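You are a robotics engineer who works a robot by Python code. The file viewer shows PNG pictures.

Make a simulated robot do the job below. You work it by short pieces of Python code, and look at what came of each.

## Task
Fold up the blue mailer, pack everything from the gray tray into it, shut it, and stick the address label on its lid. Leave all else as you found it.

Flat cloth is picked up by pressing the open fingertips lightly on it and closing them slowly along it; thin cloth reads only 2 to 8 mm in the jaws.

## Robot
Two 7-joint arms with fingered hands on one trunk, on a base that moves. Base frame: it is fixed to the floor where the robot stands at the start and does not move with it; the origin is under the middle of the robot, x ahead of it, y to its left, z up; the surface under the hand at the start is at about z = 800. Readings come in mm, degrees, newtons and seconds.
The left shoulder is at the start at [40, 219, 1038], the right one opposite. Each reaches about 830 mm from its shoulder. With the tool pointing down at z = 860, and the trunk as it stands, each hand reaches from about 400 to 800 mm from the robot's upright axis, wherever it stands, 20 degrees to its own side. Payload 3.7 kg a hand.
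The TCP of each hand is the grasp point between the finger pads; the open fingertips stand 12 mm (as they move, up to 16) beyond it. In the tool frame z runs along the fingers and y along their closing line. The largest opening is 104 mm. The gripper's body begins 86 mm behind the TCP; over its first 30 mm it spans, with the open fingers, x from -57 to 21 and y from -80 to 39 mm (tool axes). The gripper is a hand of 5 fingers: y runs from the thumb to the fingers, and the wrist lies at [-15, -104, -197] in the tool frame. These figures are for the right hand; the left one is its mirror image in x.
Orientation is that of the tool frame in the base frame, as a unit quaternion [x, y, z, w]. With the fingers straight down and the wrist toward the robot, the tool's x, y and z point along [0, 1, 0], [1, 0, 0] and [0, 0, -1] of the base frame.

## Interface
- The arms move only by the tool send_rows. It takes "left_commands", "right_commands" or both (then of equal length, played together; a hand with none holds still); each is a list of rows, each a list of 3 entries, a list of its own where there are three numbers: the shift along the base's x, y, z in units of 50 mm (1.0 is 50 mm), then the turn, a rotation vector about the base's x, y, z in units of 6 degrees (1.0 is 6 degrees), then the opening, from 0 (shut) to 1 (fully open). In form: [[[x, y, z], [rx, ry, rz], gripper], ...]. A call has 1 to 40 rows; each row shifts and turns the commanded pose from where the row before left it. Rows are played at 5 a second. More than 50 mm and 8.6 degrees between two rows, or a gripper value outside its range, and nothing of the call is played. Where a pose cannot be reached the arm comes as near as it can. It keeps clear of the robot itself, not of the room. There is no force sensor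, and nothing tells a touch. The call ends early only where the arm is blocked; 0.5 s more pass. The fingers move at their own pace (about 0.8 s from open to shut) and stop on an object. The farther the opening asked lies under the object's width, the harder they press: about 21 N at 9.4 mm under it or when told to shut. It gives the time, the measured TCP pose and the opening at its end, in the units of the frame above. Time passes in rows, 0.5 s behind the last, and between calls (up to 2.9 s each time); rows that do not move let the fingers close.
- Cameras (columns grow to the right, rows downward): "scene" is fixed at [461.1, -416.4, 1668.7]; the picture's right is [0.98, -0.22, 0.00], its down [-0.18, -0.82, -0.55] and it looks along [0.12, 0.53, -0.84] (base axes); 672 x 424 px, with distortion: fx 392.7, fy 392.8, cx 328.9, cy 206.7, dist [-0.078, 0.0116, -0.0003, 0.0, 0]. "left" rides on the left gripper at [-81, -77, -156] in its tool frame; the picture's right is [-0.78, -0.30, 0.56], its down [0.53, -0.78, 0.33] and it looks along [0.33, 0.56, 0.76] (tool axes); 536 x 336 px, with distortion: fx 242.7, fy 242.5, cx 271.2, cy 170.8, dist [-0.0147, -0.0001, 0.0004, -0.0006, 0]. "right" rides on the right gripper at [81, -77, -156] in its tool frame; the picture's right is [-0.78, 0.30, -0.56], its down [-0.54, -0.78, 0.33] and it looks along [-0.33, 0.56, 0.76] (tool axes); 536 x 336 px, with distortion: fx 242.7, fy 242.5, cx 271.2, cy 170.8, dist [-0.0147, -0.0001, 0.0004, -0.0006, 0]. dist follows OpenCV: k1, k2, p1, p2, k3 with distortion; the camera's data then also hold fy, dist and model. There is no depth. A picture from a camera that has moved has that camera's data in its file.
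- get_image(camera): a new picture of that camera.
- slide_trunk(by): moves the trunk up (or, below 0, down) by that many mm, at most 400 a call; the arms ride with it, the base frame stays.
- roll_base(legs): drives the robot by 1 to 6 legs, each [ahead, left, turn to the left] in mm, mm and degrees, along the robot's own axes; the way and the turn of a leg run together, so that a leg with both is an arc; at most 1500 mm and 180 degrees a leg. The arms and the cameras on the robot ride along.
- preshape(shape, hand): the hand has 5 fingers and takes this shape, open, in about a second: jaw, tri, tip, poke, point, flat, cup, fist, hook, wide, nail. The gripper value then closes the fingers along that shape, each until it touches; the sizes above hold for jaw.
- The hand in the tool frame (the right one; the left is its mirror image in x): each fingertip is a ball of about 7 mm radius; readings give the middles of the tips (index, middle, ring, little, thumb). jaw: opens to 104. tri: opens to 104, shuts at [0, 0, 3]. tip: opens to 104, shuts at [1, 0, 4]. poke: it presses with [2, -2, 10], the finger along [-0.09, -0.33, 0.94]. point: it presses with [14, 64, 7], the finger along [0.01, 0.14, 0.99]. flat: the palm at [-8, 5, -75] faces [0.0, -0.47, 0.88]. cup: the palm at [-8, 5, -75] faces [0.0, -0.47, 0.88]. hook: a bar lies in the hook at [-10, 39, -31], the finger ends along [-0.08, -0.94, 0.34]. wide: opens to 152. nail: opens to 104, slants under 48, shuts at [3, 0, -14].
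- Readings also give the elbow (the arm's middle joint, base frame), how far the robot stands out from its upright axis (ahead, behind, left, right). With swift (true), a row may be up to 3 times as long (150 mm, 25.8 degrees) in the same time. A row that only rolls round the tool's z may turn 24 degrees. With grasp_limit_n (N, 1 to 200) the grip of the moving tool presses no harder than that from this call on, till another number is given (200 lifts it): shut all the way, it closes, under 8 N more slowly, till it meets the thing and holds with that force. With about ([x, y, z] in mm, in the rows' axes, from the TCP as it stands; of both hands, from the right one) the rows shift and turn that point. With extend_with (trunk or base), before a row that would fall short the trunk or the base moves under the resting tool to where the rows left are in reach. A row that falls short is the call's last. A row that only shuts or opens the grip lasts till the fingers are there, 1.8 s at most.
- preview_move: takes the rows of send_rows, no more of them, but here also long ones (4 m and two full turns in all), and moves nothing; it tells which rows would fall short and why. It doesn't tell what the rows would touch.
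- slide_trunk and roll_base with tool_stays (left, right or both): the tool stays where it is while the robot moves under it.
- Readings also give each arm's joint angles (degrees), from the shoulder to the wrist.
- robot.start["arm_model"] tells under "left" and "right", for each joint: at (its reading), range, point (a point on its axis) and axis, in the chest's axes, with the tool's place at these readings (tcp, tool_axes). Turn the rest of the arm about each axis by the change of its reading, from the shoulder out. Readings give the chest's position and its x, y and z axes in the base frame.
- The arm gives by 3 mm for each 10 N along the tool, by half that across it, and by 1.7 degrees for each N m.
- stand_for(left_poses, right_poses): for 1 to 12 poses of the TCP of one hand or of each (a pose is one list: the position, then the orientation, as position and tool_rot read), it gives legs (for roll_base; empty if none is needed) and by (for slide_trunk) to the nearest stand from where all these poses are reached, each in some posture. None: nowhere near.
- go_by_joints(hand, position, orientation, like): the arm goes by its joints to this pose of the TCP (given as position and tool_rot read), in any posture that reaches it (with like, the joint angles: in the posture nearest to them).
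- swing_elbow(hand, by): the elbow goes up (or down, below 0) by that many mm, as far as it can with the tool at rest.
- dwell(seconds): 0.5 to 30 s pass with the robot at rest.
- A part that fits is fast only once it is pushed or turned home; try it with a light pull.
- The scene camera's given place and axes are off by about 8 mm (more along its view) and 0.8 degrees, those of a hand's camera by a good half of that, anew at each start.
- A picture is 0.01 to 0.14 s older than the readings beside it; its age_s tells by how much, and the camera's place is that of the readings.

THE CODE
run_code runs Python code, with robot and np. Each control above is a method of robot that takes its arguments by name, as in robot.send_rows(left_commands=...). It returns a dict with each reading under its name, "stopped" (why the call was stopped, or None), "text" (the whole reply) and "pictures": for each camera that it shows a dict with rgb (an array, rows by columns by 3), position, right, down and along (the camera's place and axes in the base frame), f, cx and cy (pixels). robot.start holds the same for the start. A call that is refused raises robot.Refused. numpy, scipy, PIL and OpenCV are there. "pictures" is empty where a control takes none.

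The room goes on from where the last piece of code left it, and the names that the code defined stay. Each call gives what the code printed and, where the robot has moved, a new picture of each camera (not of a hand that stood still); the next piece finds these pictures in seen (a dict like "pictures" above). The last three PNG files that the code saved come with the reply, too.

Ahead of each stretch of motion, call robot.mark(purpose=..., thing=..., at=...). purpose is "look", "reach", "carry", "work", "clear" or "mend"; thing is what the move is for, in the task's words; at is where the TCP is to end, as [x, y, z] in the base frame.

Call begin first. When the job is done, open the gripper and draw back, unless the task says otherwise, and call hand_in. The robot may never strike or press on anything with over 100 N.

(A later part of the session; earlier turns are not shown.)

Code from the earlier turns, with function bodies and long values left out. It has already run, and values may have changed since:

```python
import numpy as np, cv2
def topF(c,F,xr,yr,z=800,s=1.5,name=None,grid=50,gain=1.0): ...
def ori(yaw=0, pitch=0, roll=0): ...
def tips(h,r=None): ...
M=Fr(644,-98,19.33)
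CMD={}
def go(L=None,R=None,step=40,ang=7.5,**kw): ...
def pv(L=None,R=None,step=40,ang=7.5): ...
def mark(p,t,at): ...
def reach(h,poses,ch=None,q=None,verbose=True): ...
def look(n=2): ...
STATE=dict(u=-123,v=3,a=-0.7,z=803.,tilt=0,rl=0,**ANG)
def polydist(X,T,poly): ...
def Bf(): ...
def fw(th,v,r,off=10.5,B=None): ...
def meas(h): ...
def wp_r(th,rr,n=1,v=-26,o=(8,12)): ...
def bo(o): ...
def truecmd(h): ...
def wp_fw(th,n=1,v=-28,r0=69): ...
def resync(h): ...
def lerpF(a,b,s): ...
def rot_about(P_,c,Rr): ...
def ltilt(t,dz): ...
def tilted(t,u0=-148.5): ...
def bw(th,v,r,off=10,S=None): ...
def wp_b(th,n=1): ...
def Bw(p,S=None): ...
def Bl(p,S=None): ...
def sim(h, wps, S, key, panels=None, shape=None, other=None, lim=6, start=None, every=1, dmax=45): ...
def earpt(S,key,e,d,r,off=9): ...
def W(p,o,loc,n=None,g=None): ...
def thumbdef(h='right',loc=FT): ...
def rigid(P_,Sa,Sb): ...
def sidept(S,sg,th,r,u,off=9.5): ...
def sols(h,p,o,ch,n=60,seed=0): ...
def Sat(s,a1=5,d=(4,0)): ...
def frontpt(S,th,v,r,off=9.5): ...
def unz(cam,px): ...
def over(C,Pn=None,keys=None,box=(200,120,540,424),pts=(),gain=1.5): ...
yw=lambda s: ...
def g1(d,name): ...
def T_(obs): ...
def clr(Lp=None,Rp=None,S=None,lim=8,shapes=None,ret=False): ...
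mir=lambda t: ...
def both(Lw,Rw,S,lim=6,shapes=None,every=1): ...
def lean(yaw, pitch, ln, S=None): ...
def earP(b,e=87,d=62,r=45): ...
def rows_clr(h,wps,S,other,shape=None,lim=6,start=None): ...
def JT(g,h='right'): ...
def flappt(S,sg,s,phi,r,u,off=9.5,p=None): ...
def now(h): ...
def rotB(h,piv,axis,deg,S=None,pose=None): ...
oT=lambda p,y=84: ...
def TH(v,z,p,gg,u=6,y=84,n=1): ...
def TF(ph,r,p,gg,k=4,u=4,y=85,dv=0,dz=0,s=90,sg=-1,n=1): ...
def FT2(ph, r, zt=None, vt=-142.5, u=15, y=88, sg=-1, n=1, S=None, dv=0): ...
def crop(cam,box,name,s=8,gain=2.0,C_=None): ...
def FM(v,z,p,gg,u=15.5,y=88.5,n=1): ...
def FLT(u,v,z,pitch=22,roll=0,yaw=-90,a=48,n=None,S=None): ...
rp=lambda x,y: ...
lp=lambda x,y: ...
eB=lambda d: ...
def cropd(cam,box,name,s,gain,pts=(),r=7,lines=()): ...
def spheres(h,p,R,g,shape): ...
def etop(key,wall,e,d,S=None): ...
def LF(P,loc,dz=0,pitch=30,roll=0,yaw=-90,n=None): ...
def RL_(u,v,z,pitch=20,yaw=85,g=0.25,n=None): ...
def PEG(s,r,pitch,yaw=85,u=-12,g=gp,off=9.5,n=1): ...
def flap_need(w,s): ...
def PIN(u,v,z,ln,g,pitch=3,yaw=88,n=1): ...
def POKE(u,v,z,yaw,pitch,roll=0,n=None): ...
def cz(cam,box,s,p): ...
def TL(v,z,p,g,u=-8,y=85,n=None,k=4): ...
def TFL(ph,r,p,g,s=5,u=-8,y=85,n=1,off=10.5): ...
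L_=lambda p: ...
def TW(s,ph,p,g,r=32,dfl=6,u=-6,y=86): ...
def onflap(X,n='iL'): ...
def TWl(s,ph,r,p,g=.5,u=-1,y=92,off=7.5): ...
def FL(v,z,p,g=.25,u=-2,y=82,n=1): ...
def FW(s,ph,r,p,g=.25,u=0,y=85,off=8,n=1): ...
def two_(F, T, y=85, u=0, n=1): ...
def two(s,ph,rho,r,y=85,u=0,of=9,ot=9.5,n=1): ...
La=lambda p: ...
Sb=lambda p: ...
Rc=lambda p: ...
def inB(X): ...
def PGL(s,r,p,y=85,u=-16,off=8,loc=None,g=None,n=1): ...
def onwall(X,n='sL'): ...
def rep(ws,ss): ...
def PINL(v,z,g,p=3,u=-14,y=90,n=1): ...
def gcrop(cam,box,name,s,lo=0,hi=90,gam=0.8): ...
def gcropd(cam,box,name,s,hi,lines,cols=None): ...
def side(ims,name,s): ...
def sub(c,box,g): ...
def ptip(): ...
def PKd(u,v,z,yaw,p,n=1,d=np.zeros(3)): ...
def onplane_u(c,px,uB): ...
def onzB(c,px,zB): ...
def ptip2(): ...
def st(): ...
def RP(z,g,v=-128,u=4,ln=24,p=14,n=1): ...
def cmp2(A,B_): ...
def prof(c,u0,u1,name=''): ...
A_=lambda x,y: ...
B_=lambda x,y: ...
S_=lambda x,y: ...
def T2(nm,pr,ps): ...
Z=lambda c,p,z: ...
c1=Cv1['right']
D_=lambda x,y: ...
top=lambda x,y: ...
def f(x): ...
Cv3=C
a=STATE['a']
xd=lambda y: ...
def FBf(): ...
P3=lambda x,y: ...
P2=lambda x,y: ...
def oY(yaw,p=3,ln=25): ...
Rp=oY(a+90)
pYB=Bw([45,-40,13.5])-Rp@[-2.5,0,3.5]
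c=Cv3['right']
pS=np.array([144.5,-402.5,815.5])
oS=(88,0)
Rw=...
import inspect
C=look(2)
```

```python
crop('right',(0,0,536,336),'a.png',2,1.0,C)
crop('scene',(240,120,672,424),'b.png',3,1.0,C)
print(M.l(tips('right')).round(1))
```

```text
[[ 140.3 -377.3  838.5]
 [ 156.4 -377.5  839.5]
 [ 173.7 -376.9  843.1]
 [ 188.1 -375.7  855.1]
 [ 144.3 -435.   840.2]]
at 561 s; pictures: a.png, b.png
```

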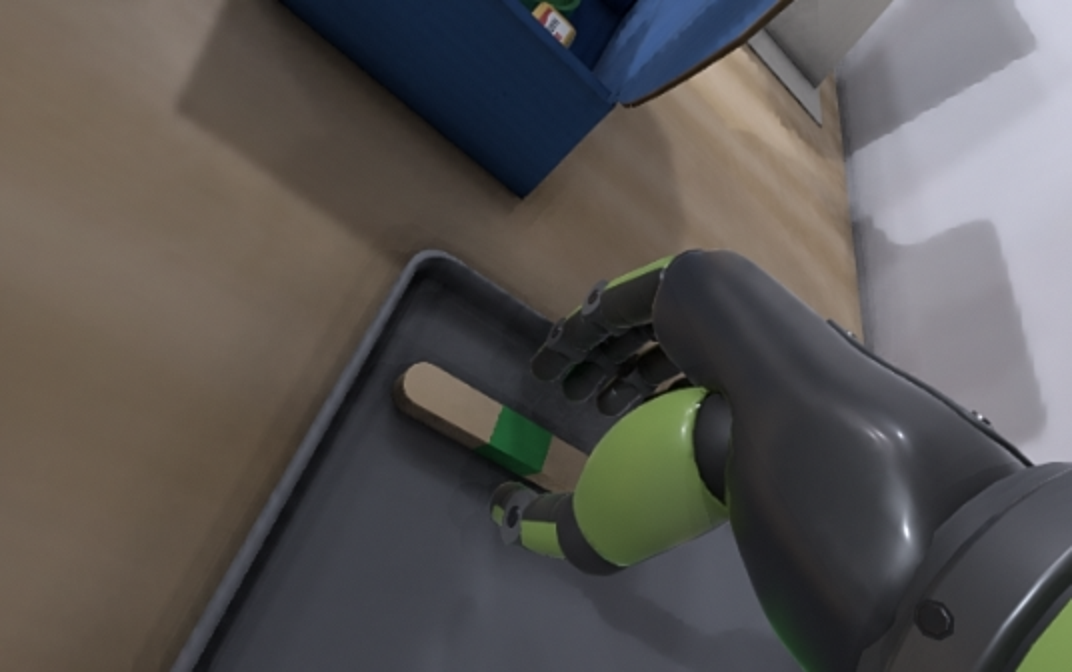

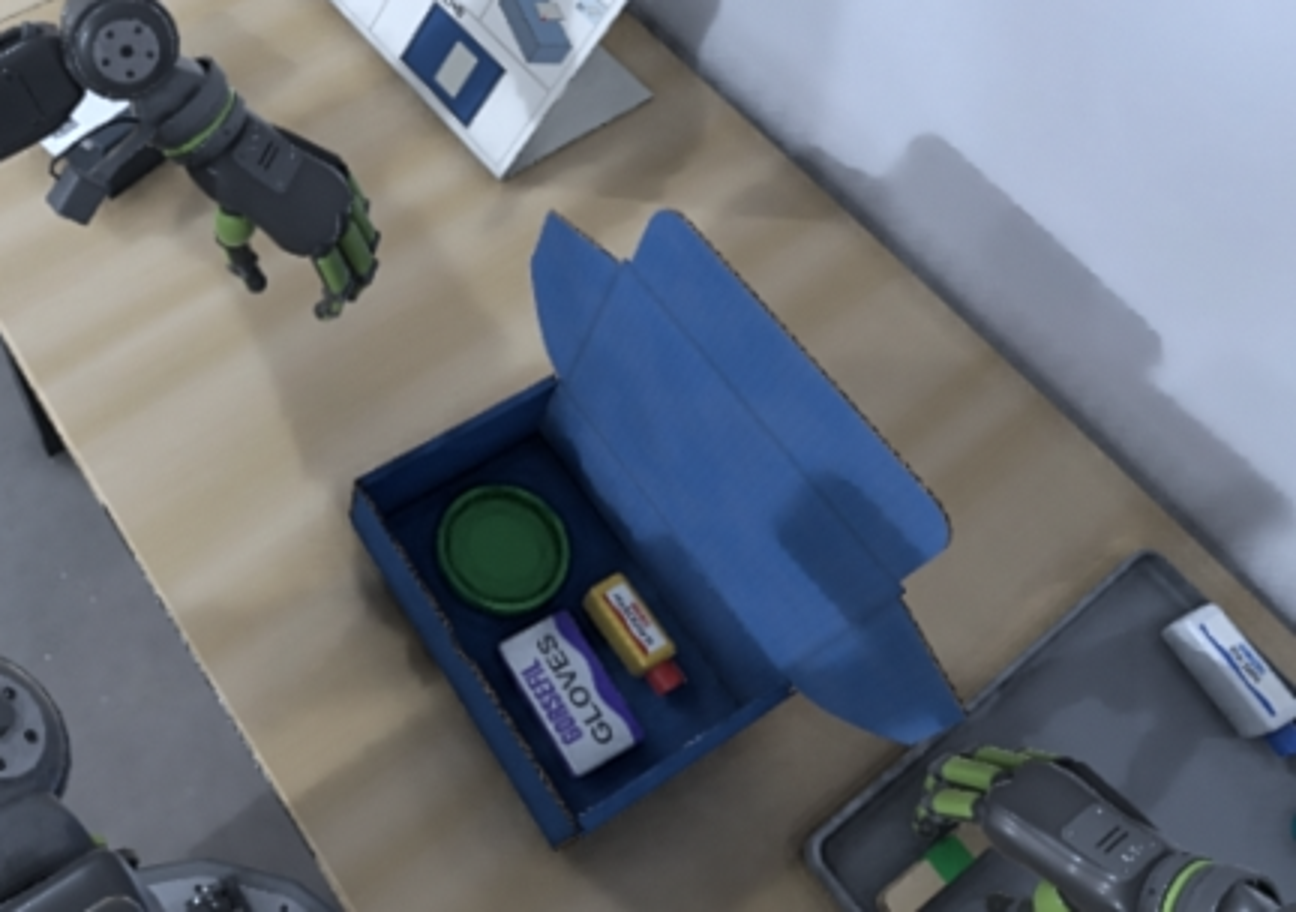

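```python
mark('reach','sticks bundle',pS)
r=go(R=[(pS,None,0.42,2),(None,None,0.0,1)],grasp_limit_n=9)
print(r['text'][:900])
```

```text
t 564.1 stopped None base [364.3, -494.1, 19.8] chest [365.5, -496.5, 1038.3]
  left M [-31.2 128.5 954.7] w 37.7 jaw q [50, 98, -36, 102, 129, -75, -48]
  right M [ 144.8 -405.2  817.7] w 9.4 jaw q [87, 37, -90, 74, 118, -65, -57]
  err right [ 0.3 -2.7  2.2] [-0.  -0.1 -0.2] tips [[138.6, -394.8, 813.0], [156.5, -393.7, 813.3], [144.2, -422.0, 815.0]]
time_s: 564.1
left_position: [572.0, 12.9, 954.7]
left_tool_rot: [0.888, 0.458, 0.019, 0.039]
left_gripper_width: 37.7
left_shape: jaw
left_fingertips: [[-6.0, 26.7, 4.2], [11.5, 24.5, 3.7], [27.4, 26.2, -0.4], [41.4, 27.6, -11.6], [-0.2, -26.6, 2.6]]
left_joint angles: [50.2, 98.3, -35.5, 102.0, 129.4, -74.6, -48.1]
left_elbow: [207.7, 16.7, 1074.4]
right_position: [914.8, -432.4, 817.7]
right_tool_rot: [-0.149, 0.989, 0.0, 0.001]
right_gripper_width: 9.4
right_shape: jaw
right_fingertips: [[6.6, 10.1, 4.7], [-11.2, 11.9, 4.4], [-28.9, 12.3, -0.3], [-41.3, 7.1, -11.8], [0.0, -16.8, 2.7]]
right_joint angles: [87.3, 36.6, -89.8, 74.5, 118.4, -65.4, -57.0]
right_elbow: [786.0, -763.1, 1026.1]
right joints allow a turn about the tool's z of: [230.0, -70.0]
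trunk travel left (down, up): [-275.0, 196.0]
robot x, y, heading: [364.3, -494.1, 19.8]
stands out: [603.0, 409.0, 597.0, 457.0]
chest
at 564 s; pictures: scene, right
```

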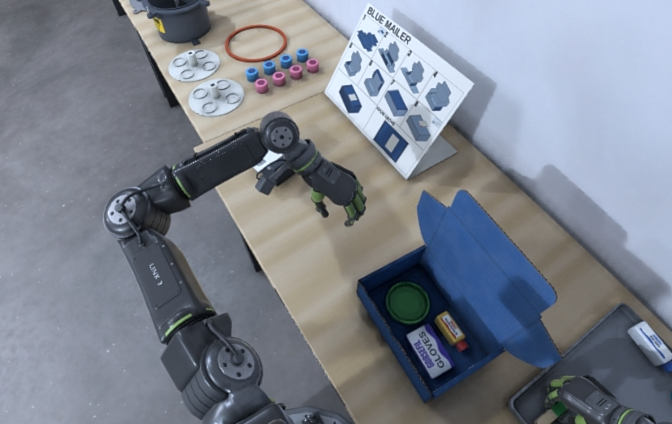

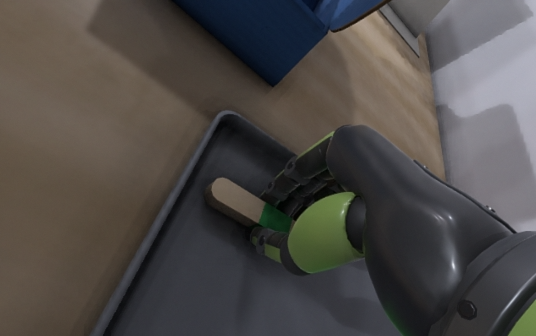

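```python
a=STATE['a']
pd_=Bw([0,-43,32.5]); print(pd_)
wp=[([144.5,-404,862],None,0.0),([105,-440,910],ori(65,0),0.0),([25,-410,925],ori(28,0),0.0),(Bw([-10,-190,124]),ori(a+6,0),0.0),(Bw([-6,-75,118]),ori(a,0),0.0),(Bw([0,-45,92]),None,0.0),(Bw([0,-43,42]),None,0.0)]
rows_clr('right',wp,STATE,CMD['left'],lim=25)
pv(R=wp,step=48)
```

```text
[  26.00512942 -170.25971305  835.        ]
0 
1 
2 
3 
4 
5 
6 
7 
8 
9 
10 
11 
12 
13 
14 
15 
16 
17 
18 
19 
20 
21 
20 every row is in reach
right fingertips at the last pose, as now bent (base frame): [[732.0, -242.0, 839.0], [739.0, -258.0, 840.0], [744.0, -274.0, 844.0], [743.0, -289.0, 856.0], [708.0, -255.0, 841.0]]
at 564 s; pictures: scene
```

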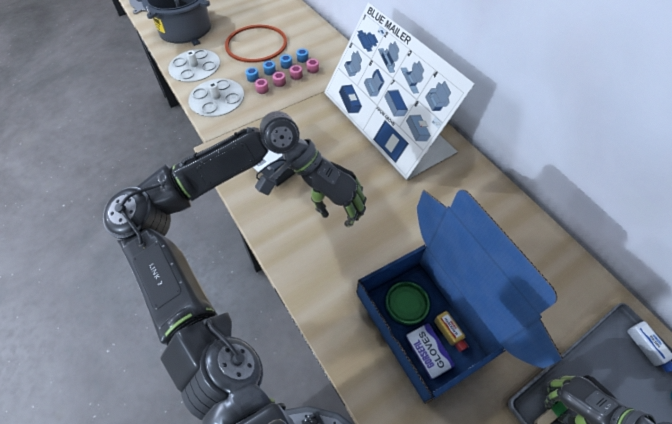

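```python
mark('carry','sticks bundle',pd_)
r=go(R=wp,step=48)
C=look(2)
crop('right',(100,60,436,336),'a.png',3,1.3,C)
crop('left',(0,0,536,336),'b.png',2,1.3,C)
```

```text
t 568.8 stopped None base [364.3, -494.1, 19.8] chest [363.4, -492.5, 1036.5]
  left M [-31.6 128.7 954.7] w 37.7 jaw q [50, 98, -35, 102, 129, -75, -48]
  right M [  24.8 -171.9  843.9] w 7.8 jaw q [98, -2, -96, 101, 61, -92, 106]
  err right [-1.2 -1.6 -0.6] [ 0.1 -0.1 -0. ] tips [[35.3, -165.8, 838.5], [36.2, -183.7, 839.5], [6.0, -171.5, 839.9]]
at 569 s; pictures: scene, right, a.png, b.png
```

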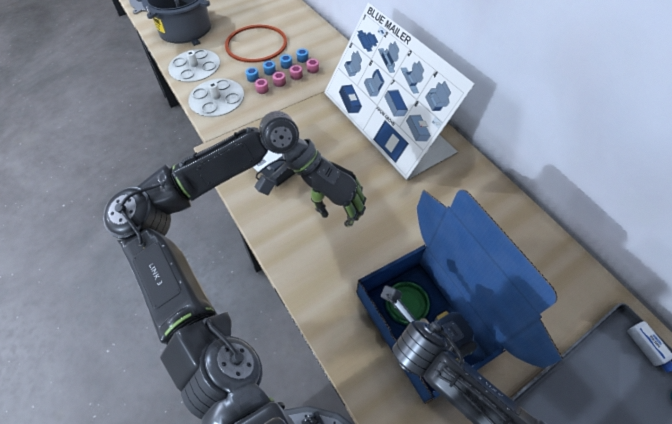

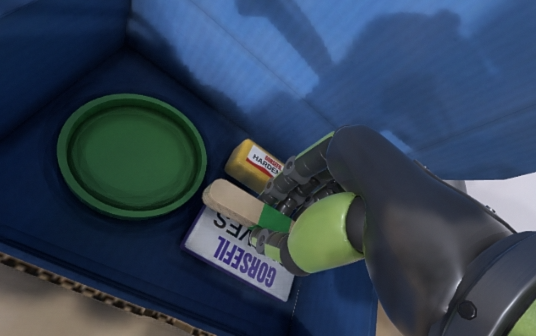

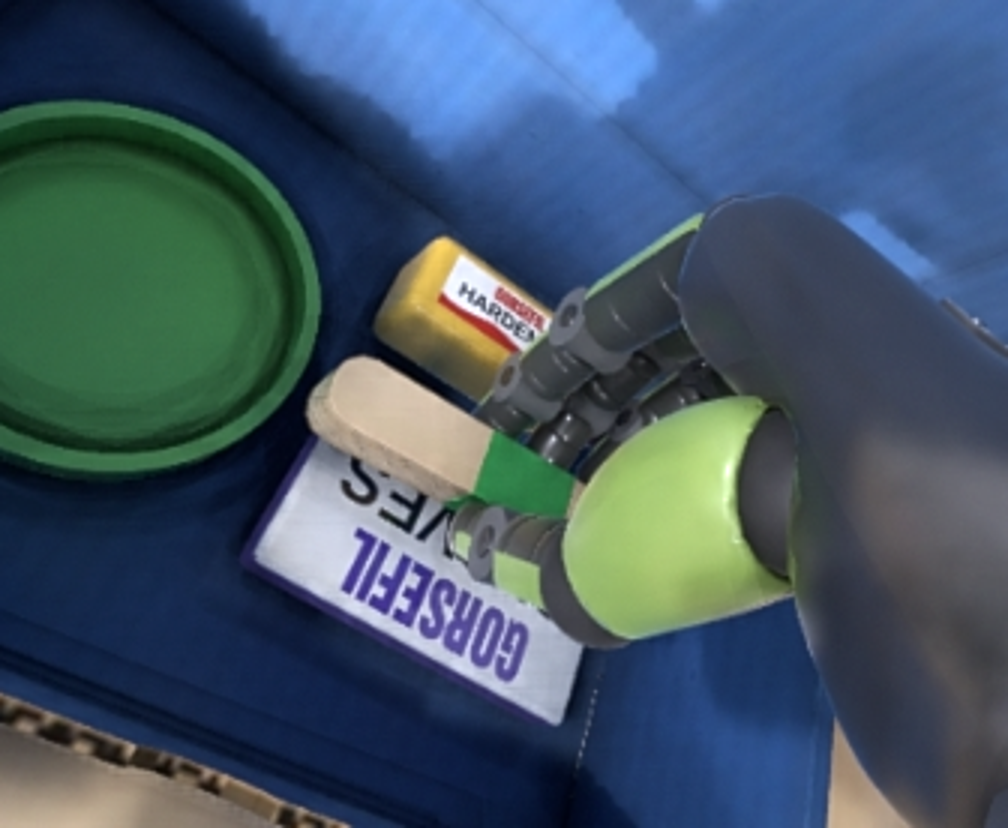

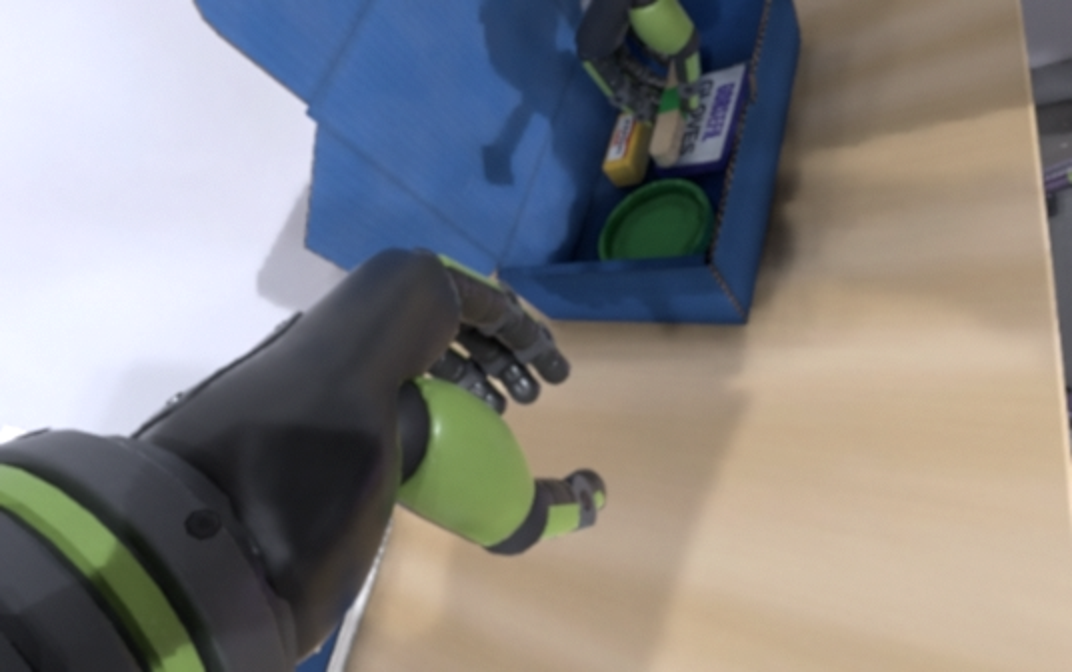

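```python
p1=Bw([4.5,-42,30.3]); print(p1)
mark('carry','sticks bundle',p1)
r=go(R=[(p1,None,0.0,2)])
mark('clear','sticks bundle',Bw([-6,-60,118]))
r=go(R=[(None,None,0.26,1),(Bw([4.5,-42,60]),None,0.28,1),(Bw([-6,-62,116]),None,0.3)],step=48)
C=look(2)
crop('right',(100,60,436,336),'a.png',3,1.3,C)
crop('scene',(520,280,672,424),'b.png',6,1.0,C)
```

```text
[  30.54758384 -169.47478767  832.8       ]
t 569.5 stopped None base [364.3, -494.1, 19.8] chest [364.2, -494.9, 1037.0]
  left M [-31.6 129.5 955.7] w 37.7 jaw q [50, 98, -35, 102, 129, -75, -48]
  right M [  29.  -171.5  834.2] w 7.8 jaw q [95, -2, -95, 100, 58, -94, 105]
  err right [-1.6 -2.   1.4] [ 0.  -0.4  0.1] tips [[39.5, -165.3, 828.9], [39.9, -182.5, 830.2], [10.2, -171.1, 830.1]]
t 571.4 stopped None base [364.3, -494.1, 19.8] chest [364.2, -495.0, 1034.5]
  left M [-31.3 129.2 955.4] w 37.7 jaw q [50, 98, -35, 102, 129, -75, -47]
  right M [  16.9 -190.1  919.9] w 31.0 jaw q [103, 2, -87, 103, 68, -99, 102]
  err right [-2.2 -1.2  1.4] [0.  0.  0.1] tips [[38.9, -185.1, 915.3], [39.5, -202.2, 915.5], [-5.8, -189.6, 916.5]]
at 571 s; pictures: scene, right, a.png, b.png
```

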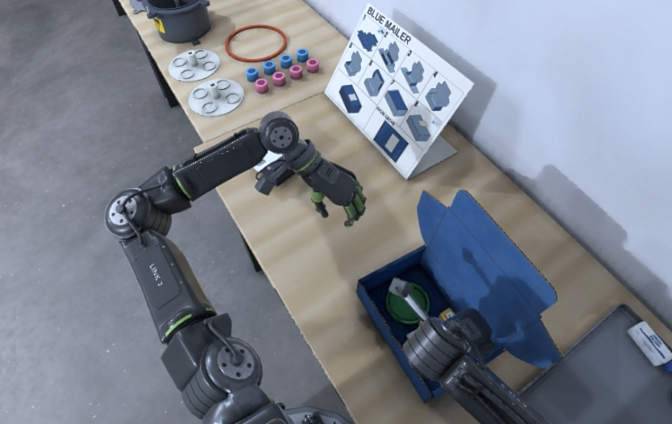

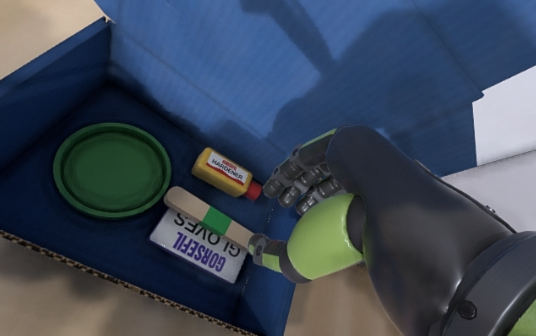

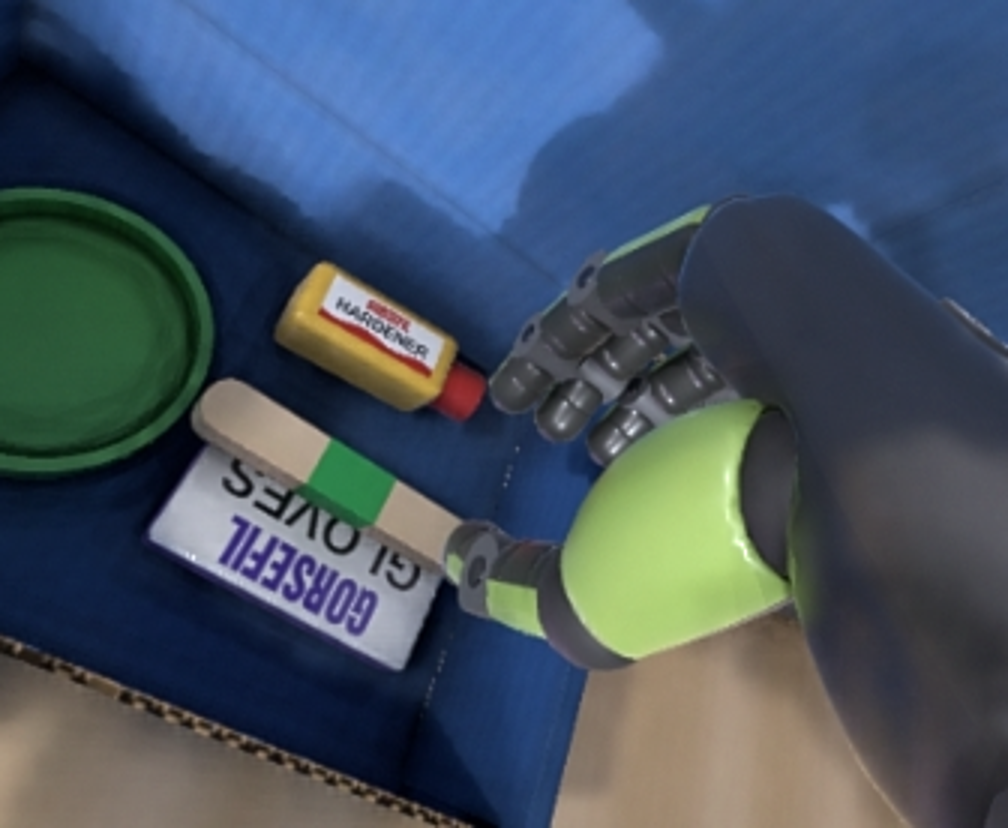

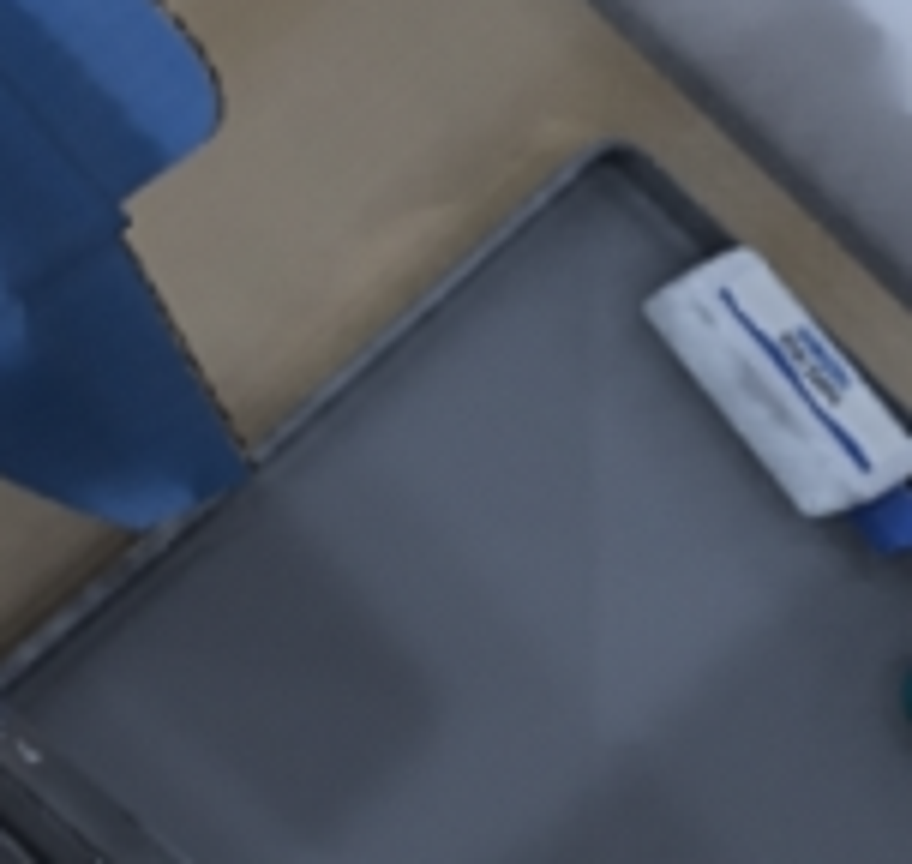

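```python
topF(C['right'],FBf(),(-100,100),(-140,140),z=818.5,s=3,name='a.png',grid=20,gain=1.4)
topF(C['scene'],M,(330,480),(-560,-340),z=838,s=4,name='b.png',grid=20,gain=1.2)
for y_,p_ in ((-8,20),(-8,25),(-8,30),(-8,35)):
    print(y_,p_,reach('right',[([412,-441,828],ori(y_,p_)),([400,-441,880],ori(y_,p_))]))
```

```text
right [412, -441, 828]  [84, 3, -86, 19, 49, -36, 44] ok 0 0 elb [-40, -495, 1003] wr [246, -433, 978]
right [400, -441, 880]  [85, 10, -76, 35, 40, -48, 46] ok 0 0 elb [-41, -536, 1016] wr [234, -433, 1030]
-8 20 [(array([ 83.78639897,   2.61878696, -85.64626297,  18.68671798,
        48.70550006, -36.33723227,  43.7180135 ]), np.float64(0.0369330651603788), np.float64(0.0031991448277982433), array([[-356.19180583, -433.45771756, 1035.37868   ],
       [-355.96830823, -501.95558517, 1035.46484666],
       [-261.45324187, -505.99756317, 1025.28054169],
       [ -39.86128802, -495.48077782, 1002.89872934],
       [  55.25774616, -488.4170458 ,  993.48447022],
       [ 245.7898036 , -432.88945081,  977.70727971],
       [ 291.43323877, -439.23808959,  947.76276704]])), (array([ 85.46207328,   9.85882455, -76.37914762,  35.01614256,
        39.62156869, -47.77111677,  46.25490912]), np.float64(0.006123507779084823), np.float64(0.0006818096062372218), array([[-356.19180583, -433.45771756, 1035.37868   ],
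       [-355.96741271, -501.95558307, 1035.46417156],
       [-262.45546595, -517.94029963, 1028.16998869],
       [ -40.58285477, -536.06031045, 1015.55647617],
       [  52.90256527, -514.97477085, 1017.04649866],
       [ 233.8338891 , -432.88284712, 1029.71221505],
       [ 279.47434363, -439.23281645,  999.76344176]]))]
right [412, -441, 828]  [83, 8, -89, 31, 36, -37, 60] ok 0 0 elb [-42, -528, 996] wr [234, -431, 963]
right [400, -441, 880]  [83, 13, -77, 43, 31, -47, 55] ok 0 0 elb [-44, -555, 1004] wr [222, -431, 1015]
-8 25 [(array([ 82.6291286 ,   8.43513722, -88.89656375,  31.35334955,
        36.33977692, -36.75098556,  59.51505743]), np.float64(0.008783211854131999), np.float64(0.0006039046028729293), array([[-356.19180583, -433.45771756, 1035.37868   ],
       [-355.96891499, -501.95558655, 1035.46532806],
       [-262.56864364, -515.61446329, 1023.50920272],
       [ -41.68580877, -527.67789999,  995.58871273],
       [  51.67565431, -509.24115215,  984.19313177],
       [ 233.54206461, -431.15020687,  962.72193187],
       [ 281.58652339, -437.84468665,  936.89123568]])), (array([ 83.34204589,  13.36283259, -77.09339743,  43.06245922,
        31.0198161 , -47.02592312,  54.93349029]), np.float64(0.002901009240050627), np.float64(0.0003342374604000077), array([[-356.19180583, -433.45771756, 1035.37868   ],
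       [-355.96854235, -501.9555857 , 1035.46503005],
       [-263.9354323 , -523.6500616 , 1024.86300379],
       [ -44.20907738, -555.27575809, 1004.01337392],
       [  47.38542887, -527.05239512, 1004.48081114],
       [ 221.55140929, -431.1513442 , 1014.71665072],
       [ 269.59826165, -437.84361958,  988.88983547]]))]
right [412, -441, 828]  [81, 11, -90, 38, 25, -37, 72] ok 0 0 elb [-44, -544, 988] wr [223, -430, 947]
right [400, -441, 880]  [81, 16, -77, 49, 22, -46, 63] ok 0 0 elb [-48, -568, 993] wr [211, -430, 999]
-8 30 [(array([ 81.32896443,  11.39484861, -90.31075377,  38.05226237,
        24.55506509, -36.90128648,  71.60955757]), np.float64(0.005100182332557084), np.float64(0.00023214636542268983), array([[-356.19180583, -433.45771756, 1035.37868   ],
       [-355.96958492, -501.95558803, 1035.46588339],
       [-263.68547244, -520.46285149, 1021.5296962 ],
       [ -44.47341878, -544.01368735,  988.28008016],
       [  47.09212893, -519.48304811,  974.13430468],
       [ 222.6014751 , -429.60234594,  946.70402762],
       [ 272.68718159, -436.5926553 ,  925.18924111]])), (array([ 81.17393035,  15.72798182, -77.22787058,  48.69119592,
        22.00414046, -46.29846243,  62.63539011]), np.float64(0.001996900848579249), np.float64(0.00023120549774141382), array([[-356.19180583, -433.45771756, 1035.37868   ],
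       [-355.96966395, -501.9555882 , 1035.46595062],
       [-265.36700283, -527.46221666, 1021.54958121],
       [ -48.06730527, -568.17470223,  992.60840936],
       [  41.83055329, -534.95695776,  991.4837987 ],
       [ 210.60570133, -429.60784942,  998.69498333],
       [ 260.69544675, -436.59198983,  977.18759666]]))]
right [412, -441, 828]  [80, 13, -91, 42, 13, -38, 82] ok 0 0 elb [-47, -554, 980] wr [213, -428, 930]
right [400, -441, 880]  [79, 17, -77, 53, 13, -46, 70] ok 0 0 elb [-52, -577, 981] wr [201, -428, 982]
-8 35 [(array([ 79.75823295,  13.20278614, -90.93139662,  42.28231208,
        12.92601737, -37.50002829,  82.1687611 ]), np.float64(0.004328021100905332), np.float64(0.00016576248174132838), array([[-356.19180583, -433.45771756, 1035.37868   ],
       [-355.97037719, -501.95558972, 1035.46657435],
       [-264.72339875, -523.40390207, 1019.12593633],
       [ -47.3829982 , -553.95416916,  979.83576219],
       [  42.55826465, -525.54215821,  962.8239914 ],
       [ 213.07984147, -428.25426945,  929.78076979],
       [ 264.82840923, -435.48782337,  912.74798723]])), (array([ 78.85001044,  17.33669204, -76.89994755,  52.71409563,
        12.59273704, -45.72814471,  69.73379315]), np.float64(0.0017914877305208199), np.float64(0.0001948394118950763), array([[-356.19180583, -433.45771756, 1035.37868   ],
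       [-355.97082655, -501.95559065, 1035.4669837 ],
       [-266.74617152, -530.03397881, 1018.04258297],
       [ -51.99257746, -576.927418  ,  980.68145603],
       [  36.47236528, -540.16709695,  977.69552164],
       [ 201.08252692, -428.26401991,  981.76973209],
       [ 252.83557148, -435.48717842,  964.74614049]]))]
at 571 s; pictures: a.png, b.png
```

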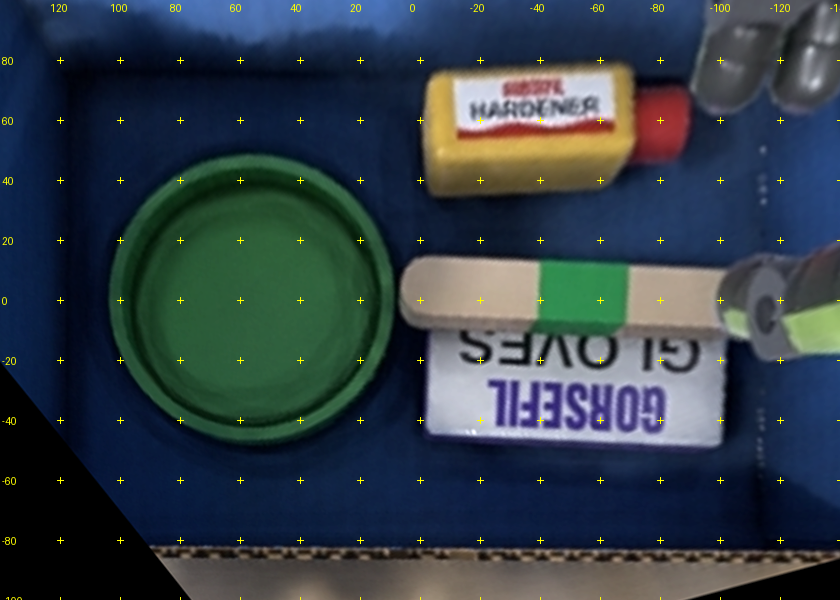

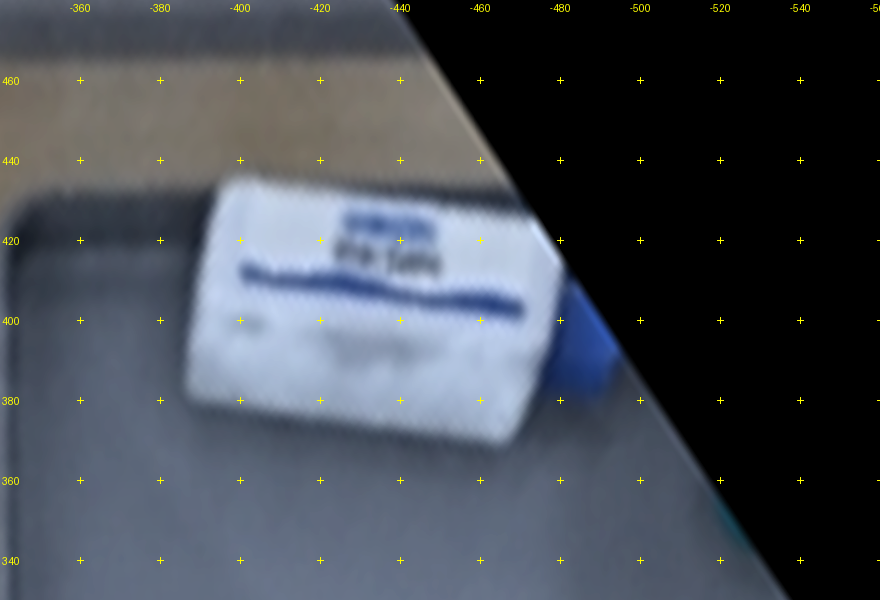

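```python
for yw,pt_,pb in ((a,20,[-27,-48,38]),(a,12,[-27,-48,38]),(a,5,[-27,-48,38]),(a+90,20,[0,57,39]),(a+75,20,[0,57,39]),(a+45,20,[0,57,39])):
    print(yw,pt_,pb); 
    for g in (0.33,0.5): clr(CMD['left'],[Bw(pb),ori(yw,pt_),g],STATE,20)
    _=reach('right',[(Bw(pb),ori(yw,pt_))])
```

```text
-2.7250444427661056 20 [-27, -48, 38]
LR 181 indexP/cam | r:f thenar-4,thumbP1,thumb12
LR 181 indexP/cam | r:table 19 thumb | r:base thumb18 | r:f thenar-6,thumbP-2,thumb5
right [-1, -174, 840]  [99, -9, -104, 112, 45, -105, 124] ok 0 0 elb [-49, -434, 1081] wr [-167, -181, 990]
-2.7250444427661056 12 [-27, -48, 38]
LR 171 indexP/cam | r:f thenar3,thumbP6,thumb14
LR 171 indexP/cam | r:f thenar-0,thumbP3,thumb6
right [-1, -174, 840]  [100, -6, -101, 110, 52, -100, 119] ok 0 0 elb [-46, -449, 1084] wr [-145, -182, 1012]
-2.7250444427661056 5 [-27, -48, 38]
LR 164 indexP/cam | r:f thenar9,thumbP12,thumb15
LR 164 indexP/cam | r:f thenar6,thumbP7,thumb7
right [-1, -174, 840]  [99, -4, -98, 107, 58, -96, 114] ok 0 0 elb [-45, -460, 1084] wr [-123, -183, 1028]
87.2749555572339 20 [0, 57, 39]
LR 147 index/middleP
LR 142 index/middleP | r:base thumb19 | r:iL middle19
right [31, -70, 842]  [82, 7, -88, 85, 95, -35, -16] ok 0 0 elb [-42, -519, 991] wr [38, -237, 991]
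72.2749555572339 20 [0, 57, 39]
LR 154 index/middleP
LR 150 middle/middleP | r:base thumb19
right [31, -70, 842]  [87, 8, -95, 94, 62, -31, 30] ok 0 0 elb [-39, -523, 1019] wr [-5, -233, 991]
42.274955557233895 20 [0, 57, 39]
LR 154 middleP/palm
LR 154 middleP/palm | r:base thumb19
right [31, -70, 842]  [88, 0, -96, 102, 31, -62, 78] ok 0 0 elb [-39, -482, 1021] wr [-82, -193, 991]
at 571 s; pictures: none, as the robot has not moved
```

```python
oW=ori(-7,21)
wp=[([8,-330,925],ori(a,3),0.4),([60,-440,925],ori(a,8),0.5),([220,-480,918],ori(-6,16),0.55),([345,-455,900],oW,0.55),([396,-438,874],oW,0.55)]
rows_clr('right',wp,STATE,CMD['left'],lim=30)
pv(R=wp,step=48)
```

```text
0 r:iR middle29
1 r:iR index29,thumb29
2 
3 
4 
5 
6 
7 
8 
9 
10 
11 
12 
13 
14 
15 
16 
17 
18 
15 every row is in reach
right fingertips at the last pose, as now bent (base frame): [[1183.0, -370.0, 878.0], [1187.0, -387.0, 878.0], [1189.0, -403.0, 882.0], [1190.0, -418.0, 894.0], [1143.0, -385.0, 863.0]]
at 571 s; pictures: scene
```

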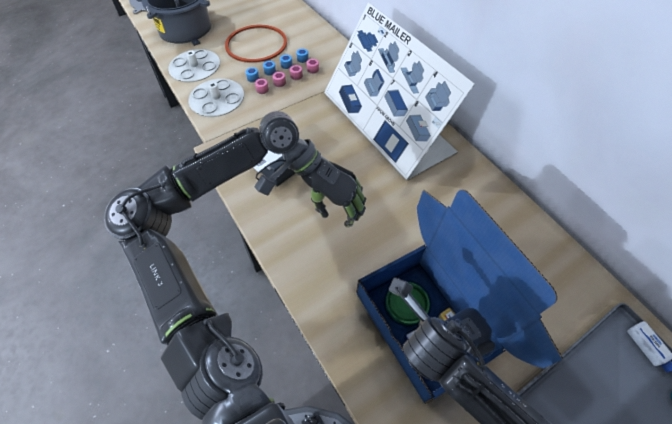

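```python
mark('reach','white resin bottle',[412,-438,826])
r=go(R=wp,step=48)
C=look(2)
topF(C['right'],M,(330,480),(-590,-370),z=839,s=4,name='a.png',grid=20,gain=1.2)
crop('right',(100,60,436,336),'b.png',3,1.2,C)
```

```text
t 574.9 stopped None base [364.3, -494.0, 19.8] chest [366.0, -494.3, 1039.8]
  left M [-30.5 129.3 956.5] w 37.7 jaw q [50, 99, -36, 102, 130, -74, -48]
  right M [ 397.7 -438.5  872. ] w 56.5 jaw q [88, 13, -90, 40, 46, -45, 54]
  err right [ 1.7 -0.5 -2. ] [-0.4  0.3 -0.3] tips [[432.3, -437.2, 881.0], [430.1, -453.1, 880.8], [365.0, -435.0, 856.7]]
at 575 s; pictures: scene, right, a.png, b.png
```

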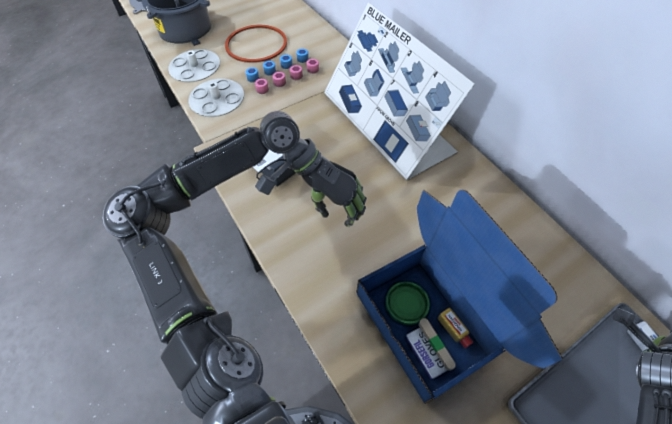

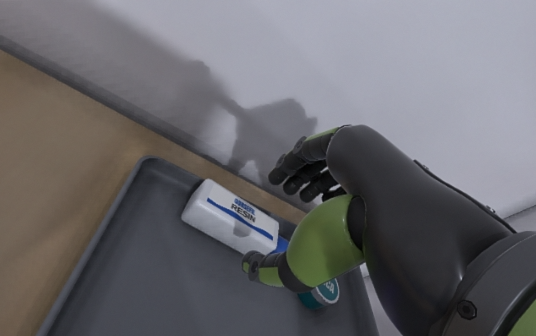

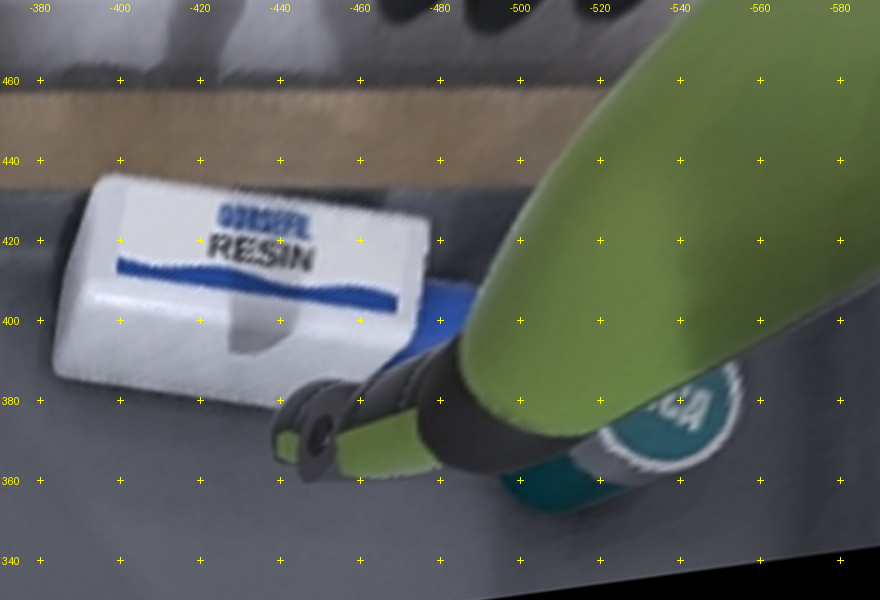

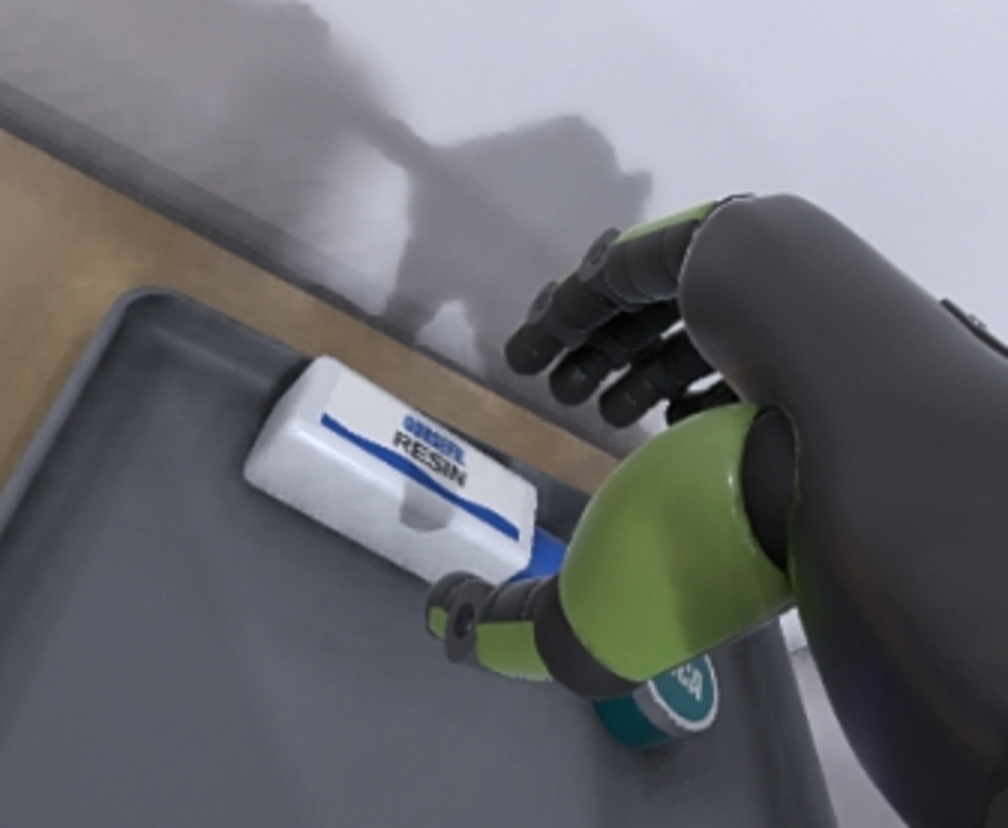

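```python
pW=np.array([413.5,-437,826.3])
wp=[([411,-437,852],oW,0.5,1),(pW,oW,0.48,2)]
pv(R=wp)
r=go(R=wp)
C=look(1)
crop('right',(100,60,436,336),'b.png',3,1.2,C)
```

```text
3 every row is in reach
right fingertips at the last pose, as now bent (base frame): [[1211.0, -361.0, 835.0], [1214.0, -378.0, 835.0], [1218.0, -394.0, 839.0], [1218.0, -408.0, 851.0], [1147.0, -381.0, 810.0]]
t 576.0 stopped None base [364.3, -494.1, 19.8] chest [364.5, -495.1, 1038.8]
  left M [-31.6 128.6 956.5] w 37.7 jaw q [50, 98, -36, 102, 129, -74, -48]
  right M [ 412.8 -436.9  827.8] w 50.5 jaw q [84, 4, -88, 22, 48, -36, 47]
  err right [-0.7  0.1  1.5] [-0.2  0.2 -0.1] tips [[444.5, -434.8, 835.9], [442.7, -451.0, 835.9], [383.1, -433.9, 813.0]]
at 576 s; pictures: scene, right, b.png
```

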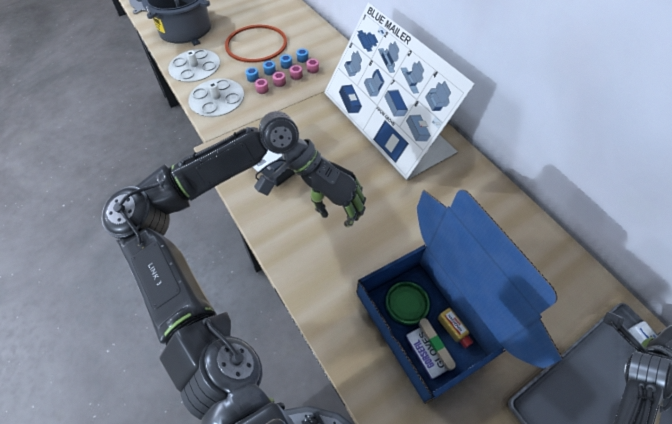

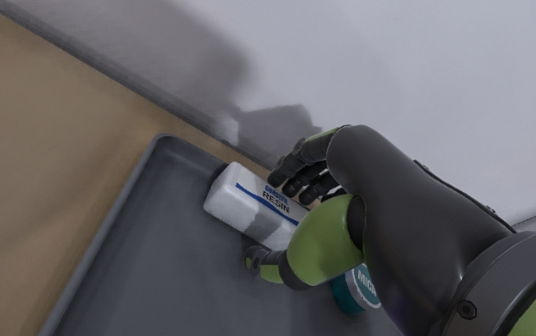

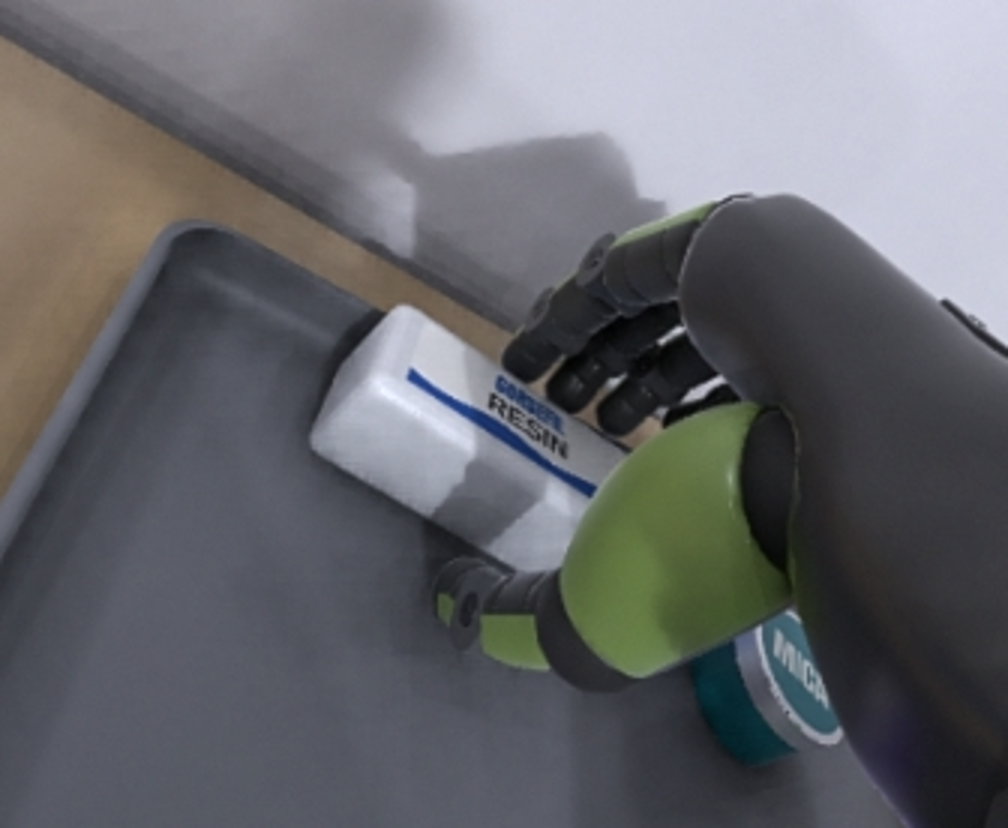

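```python
r=go(R=[([413.8,-437,823.2],oW,0.40,1),(None,None,0.0,1)],grasp_limit_n=12)
C=look(1)
crop('right',(100,60,436,336),'b.png',3,1.2,C)
print(r['right_fingertips'])
```

```text
t 577.1 stopped None base [364.3, -494.1, 19.8] chest [365.1, -493.9, 1039.1]
  left M [-30.8 129.4 955.7] w 37.7 jaw q [50, 98, -36, 102, 130, -74, -48]
  right M [ 413.5 -437.8  825.6] w 36.5 jaw q [83, 3, -88, 20, 48, -35, 46]
  err right [-0.3 -0.8  2.4] [-0.3  0.2 -0.1] tips [[438.7, -434.8, 831.1], [436.4, -450.9, 832.2], [393.7, -434.0, 815.6]]
[[6.0, 25.0, 3.6], [-10.3, 25.1, 2.6], [-27.9, 24.1, -0.1], [-41.7, 24.4, -11.7], [1.3, -22.4, 2.2]]
at 577 s; pictures: scene, right, b.png
```

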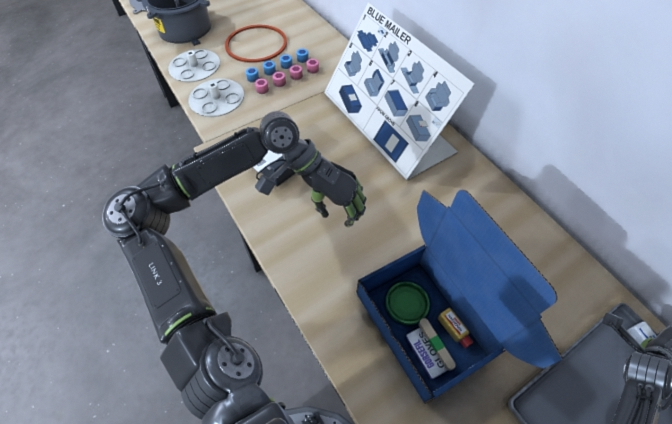

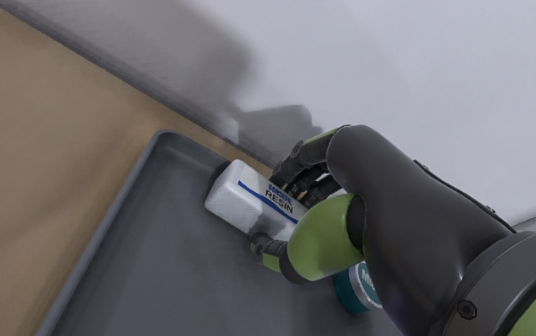

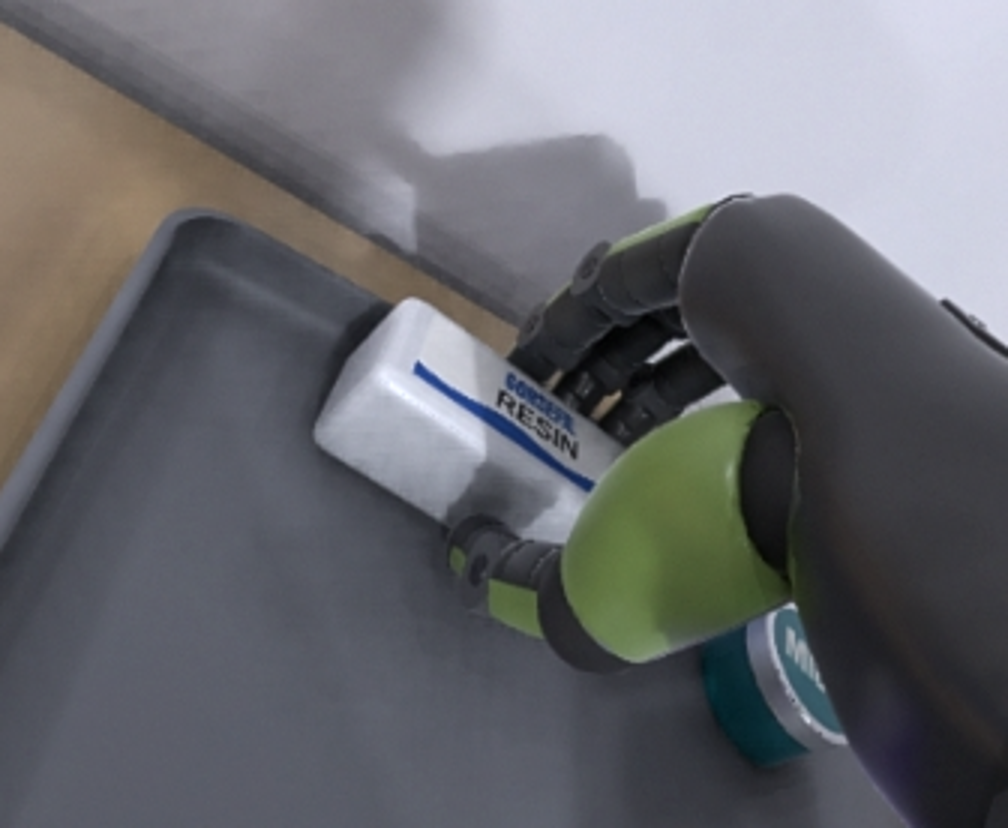

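```python
pdW=Bw([0,56,39.5])
mark('carry','white resin bottle',pdW)
r=go(R=[([411,-437,838],oW,0.0,1),([400,-440,868],oW,0.0,1)])
C=look(1)
crop('right',(100,60,436,336),'b.png',3,1.2,C)
print(r['right_fingertips'])
oP=ori(a+88,21)
wp=[([330,-470,912],oW,0.0),([180,-492,935],ori(0,21),0.0),([45,-430,940],ori(20,21),0.0),([8,-330,940],ori(42,21),0.0),(Bw([-15,-70,135]),ori(68,21),0.0),(Bw([-4,40,122]),oP,0.0),(Bw([0,54,90]),oP,0.0),(Bw([0,55,52]),oP,0.0)]
rows_clr('right',wp,STATE,CMD['left'],lim=22)
pv(R=wp,step=48)
```

```text
t 578.0 stopped None base [364.3, -494.1, 19.8] chest [365.4, -494.3, 1039.1]
  left M [-30.9 129.3 956. ] w 37.7 jaw q [50, 99, -36, 102, 130, -74, -48]
  right M [ 403.2 -441.   865.5] w 34.4 jaw q [87, 12, -88, 37, 45, -44, 52]
  err right [ 3.2 -1.  -2.5] [-0.2  0.1 -0.2] tips [[427.4, -439.0, 870.1], [425.3, -454.8, 872.2], [383.4, -437.3, 855.4]]
[[5.1, 23.8, 4.2], [-10.9, 24.4, 2.2], [-27.5, 24.2, -0.2], [-41.7, 21.9, -11.4], [1.3, -22.4, 2.2]]
0 
1 
2 
3 
4 
5 
6 
7 
8 
9 
10 
11 
12 
13 
14 
15 
16 
17 
18 
19 
20 
21 
22 
22 every row is in reach
right fingertips at the last pose, as now bent (base frame): [[686.0, -135.0, 859.0], [701.0, -131.0, 860.0], [717.0, -128.0, 863.0], [733.0, -130.0, 873.0], [701.0, -176.0, 844.0]]
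at 578 s; pictures: scene, right, b.png
```

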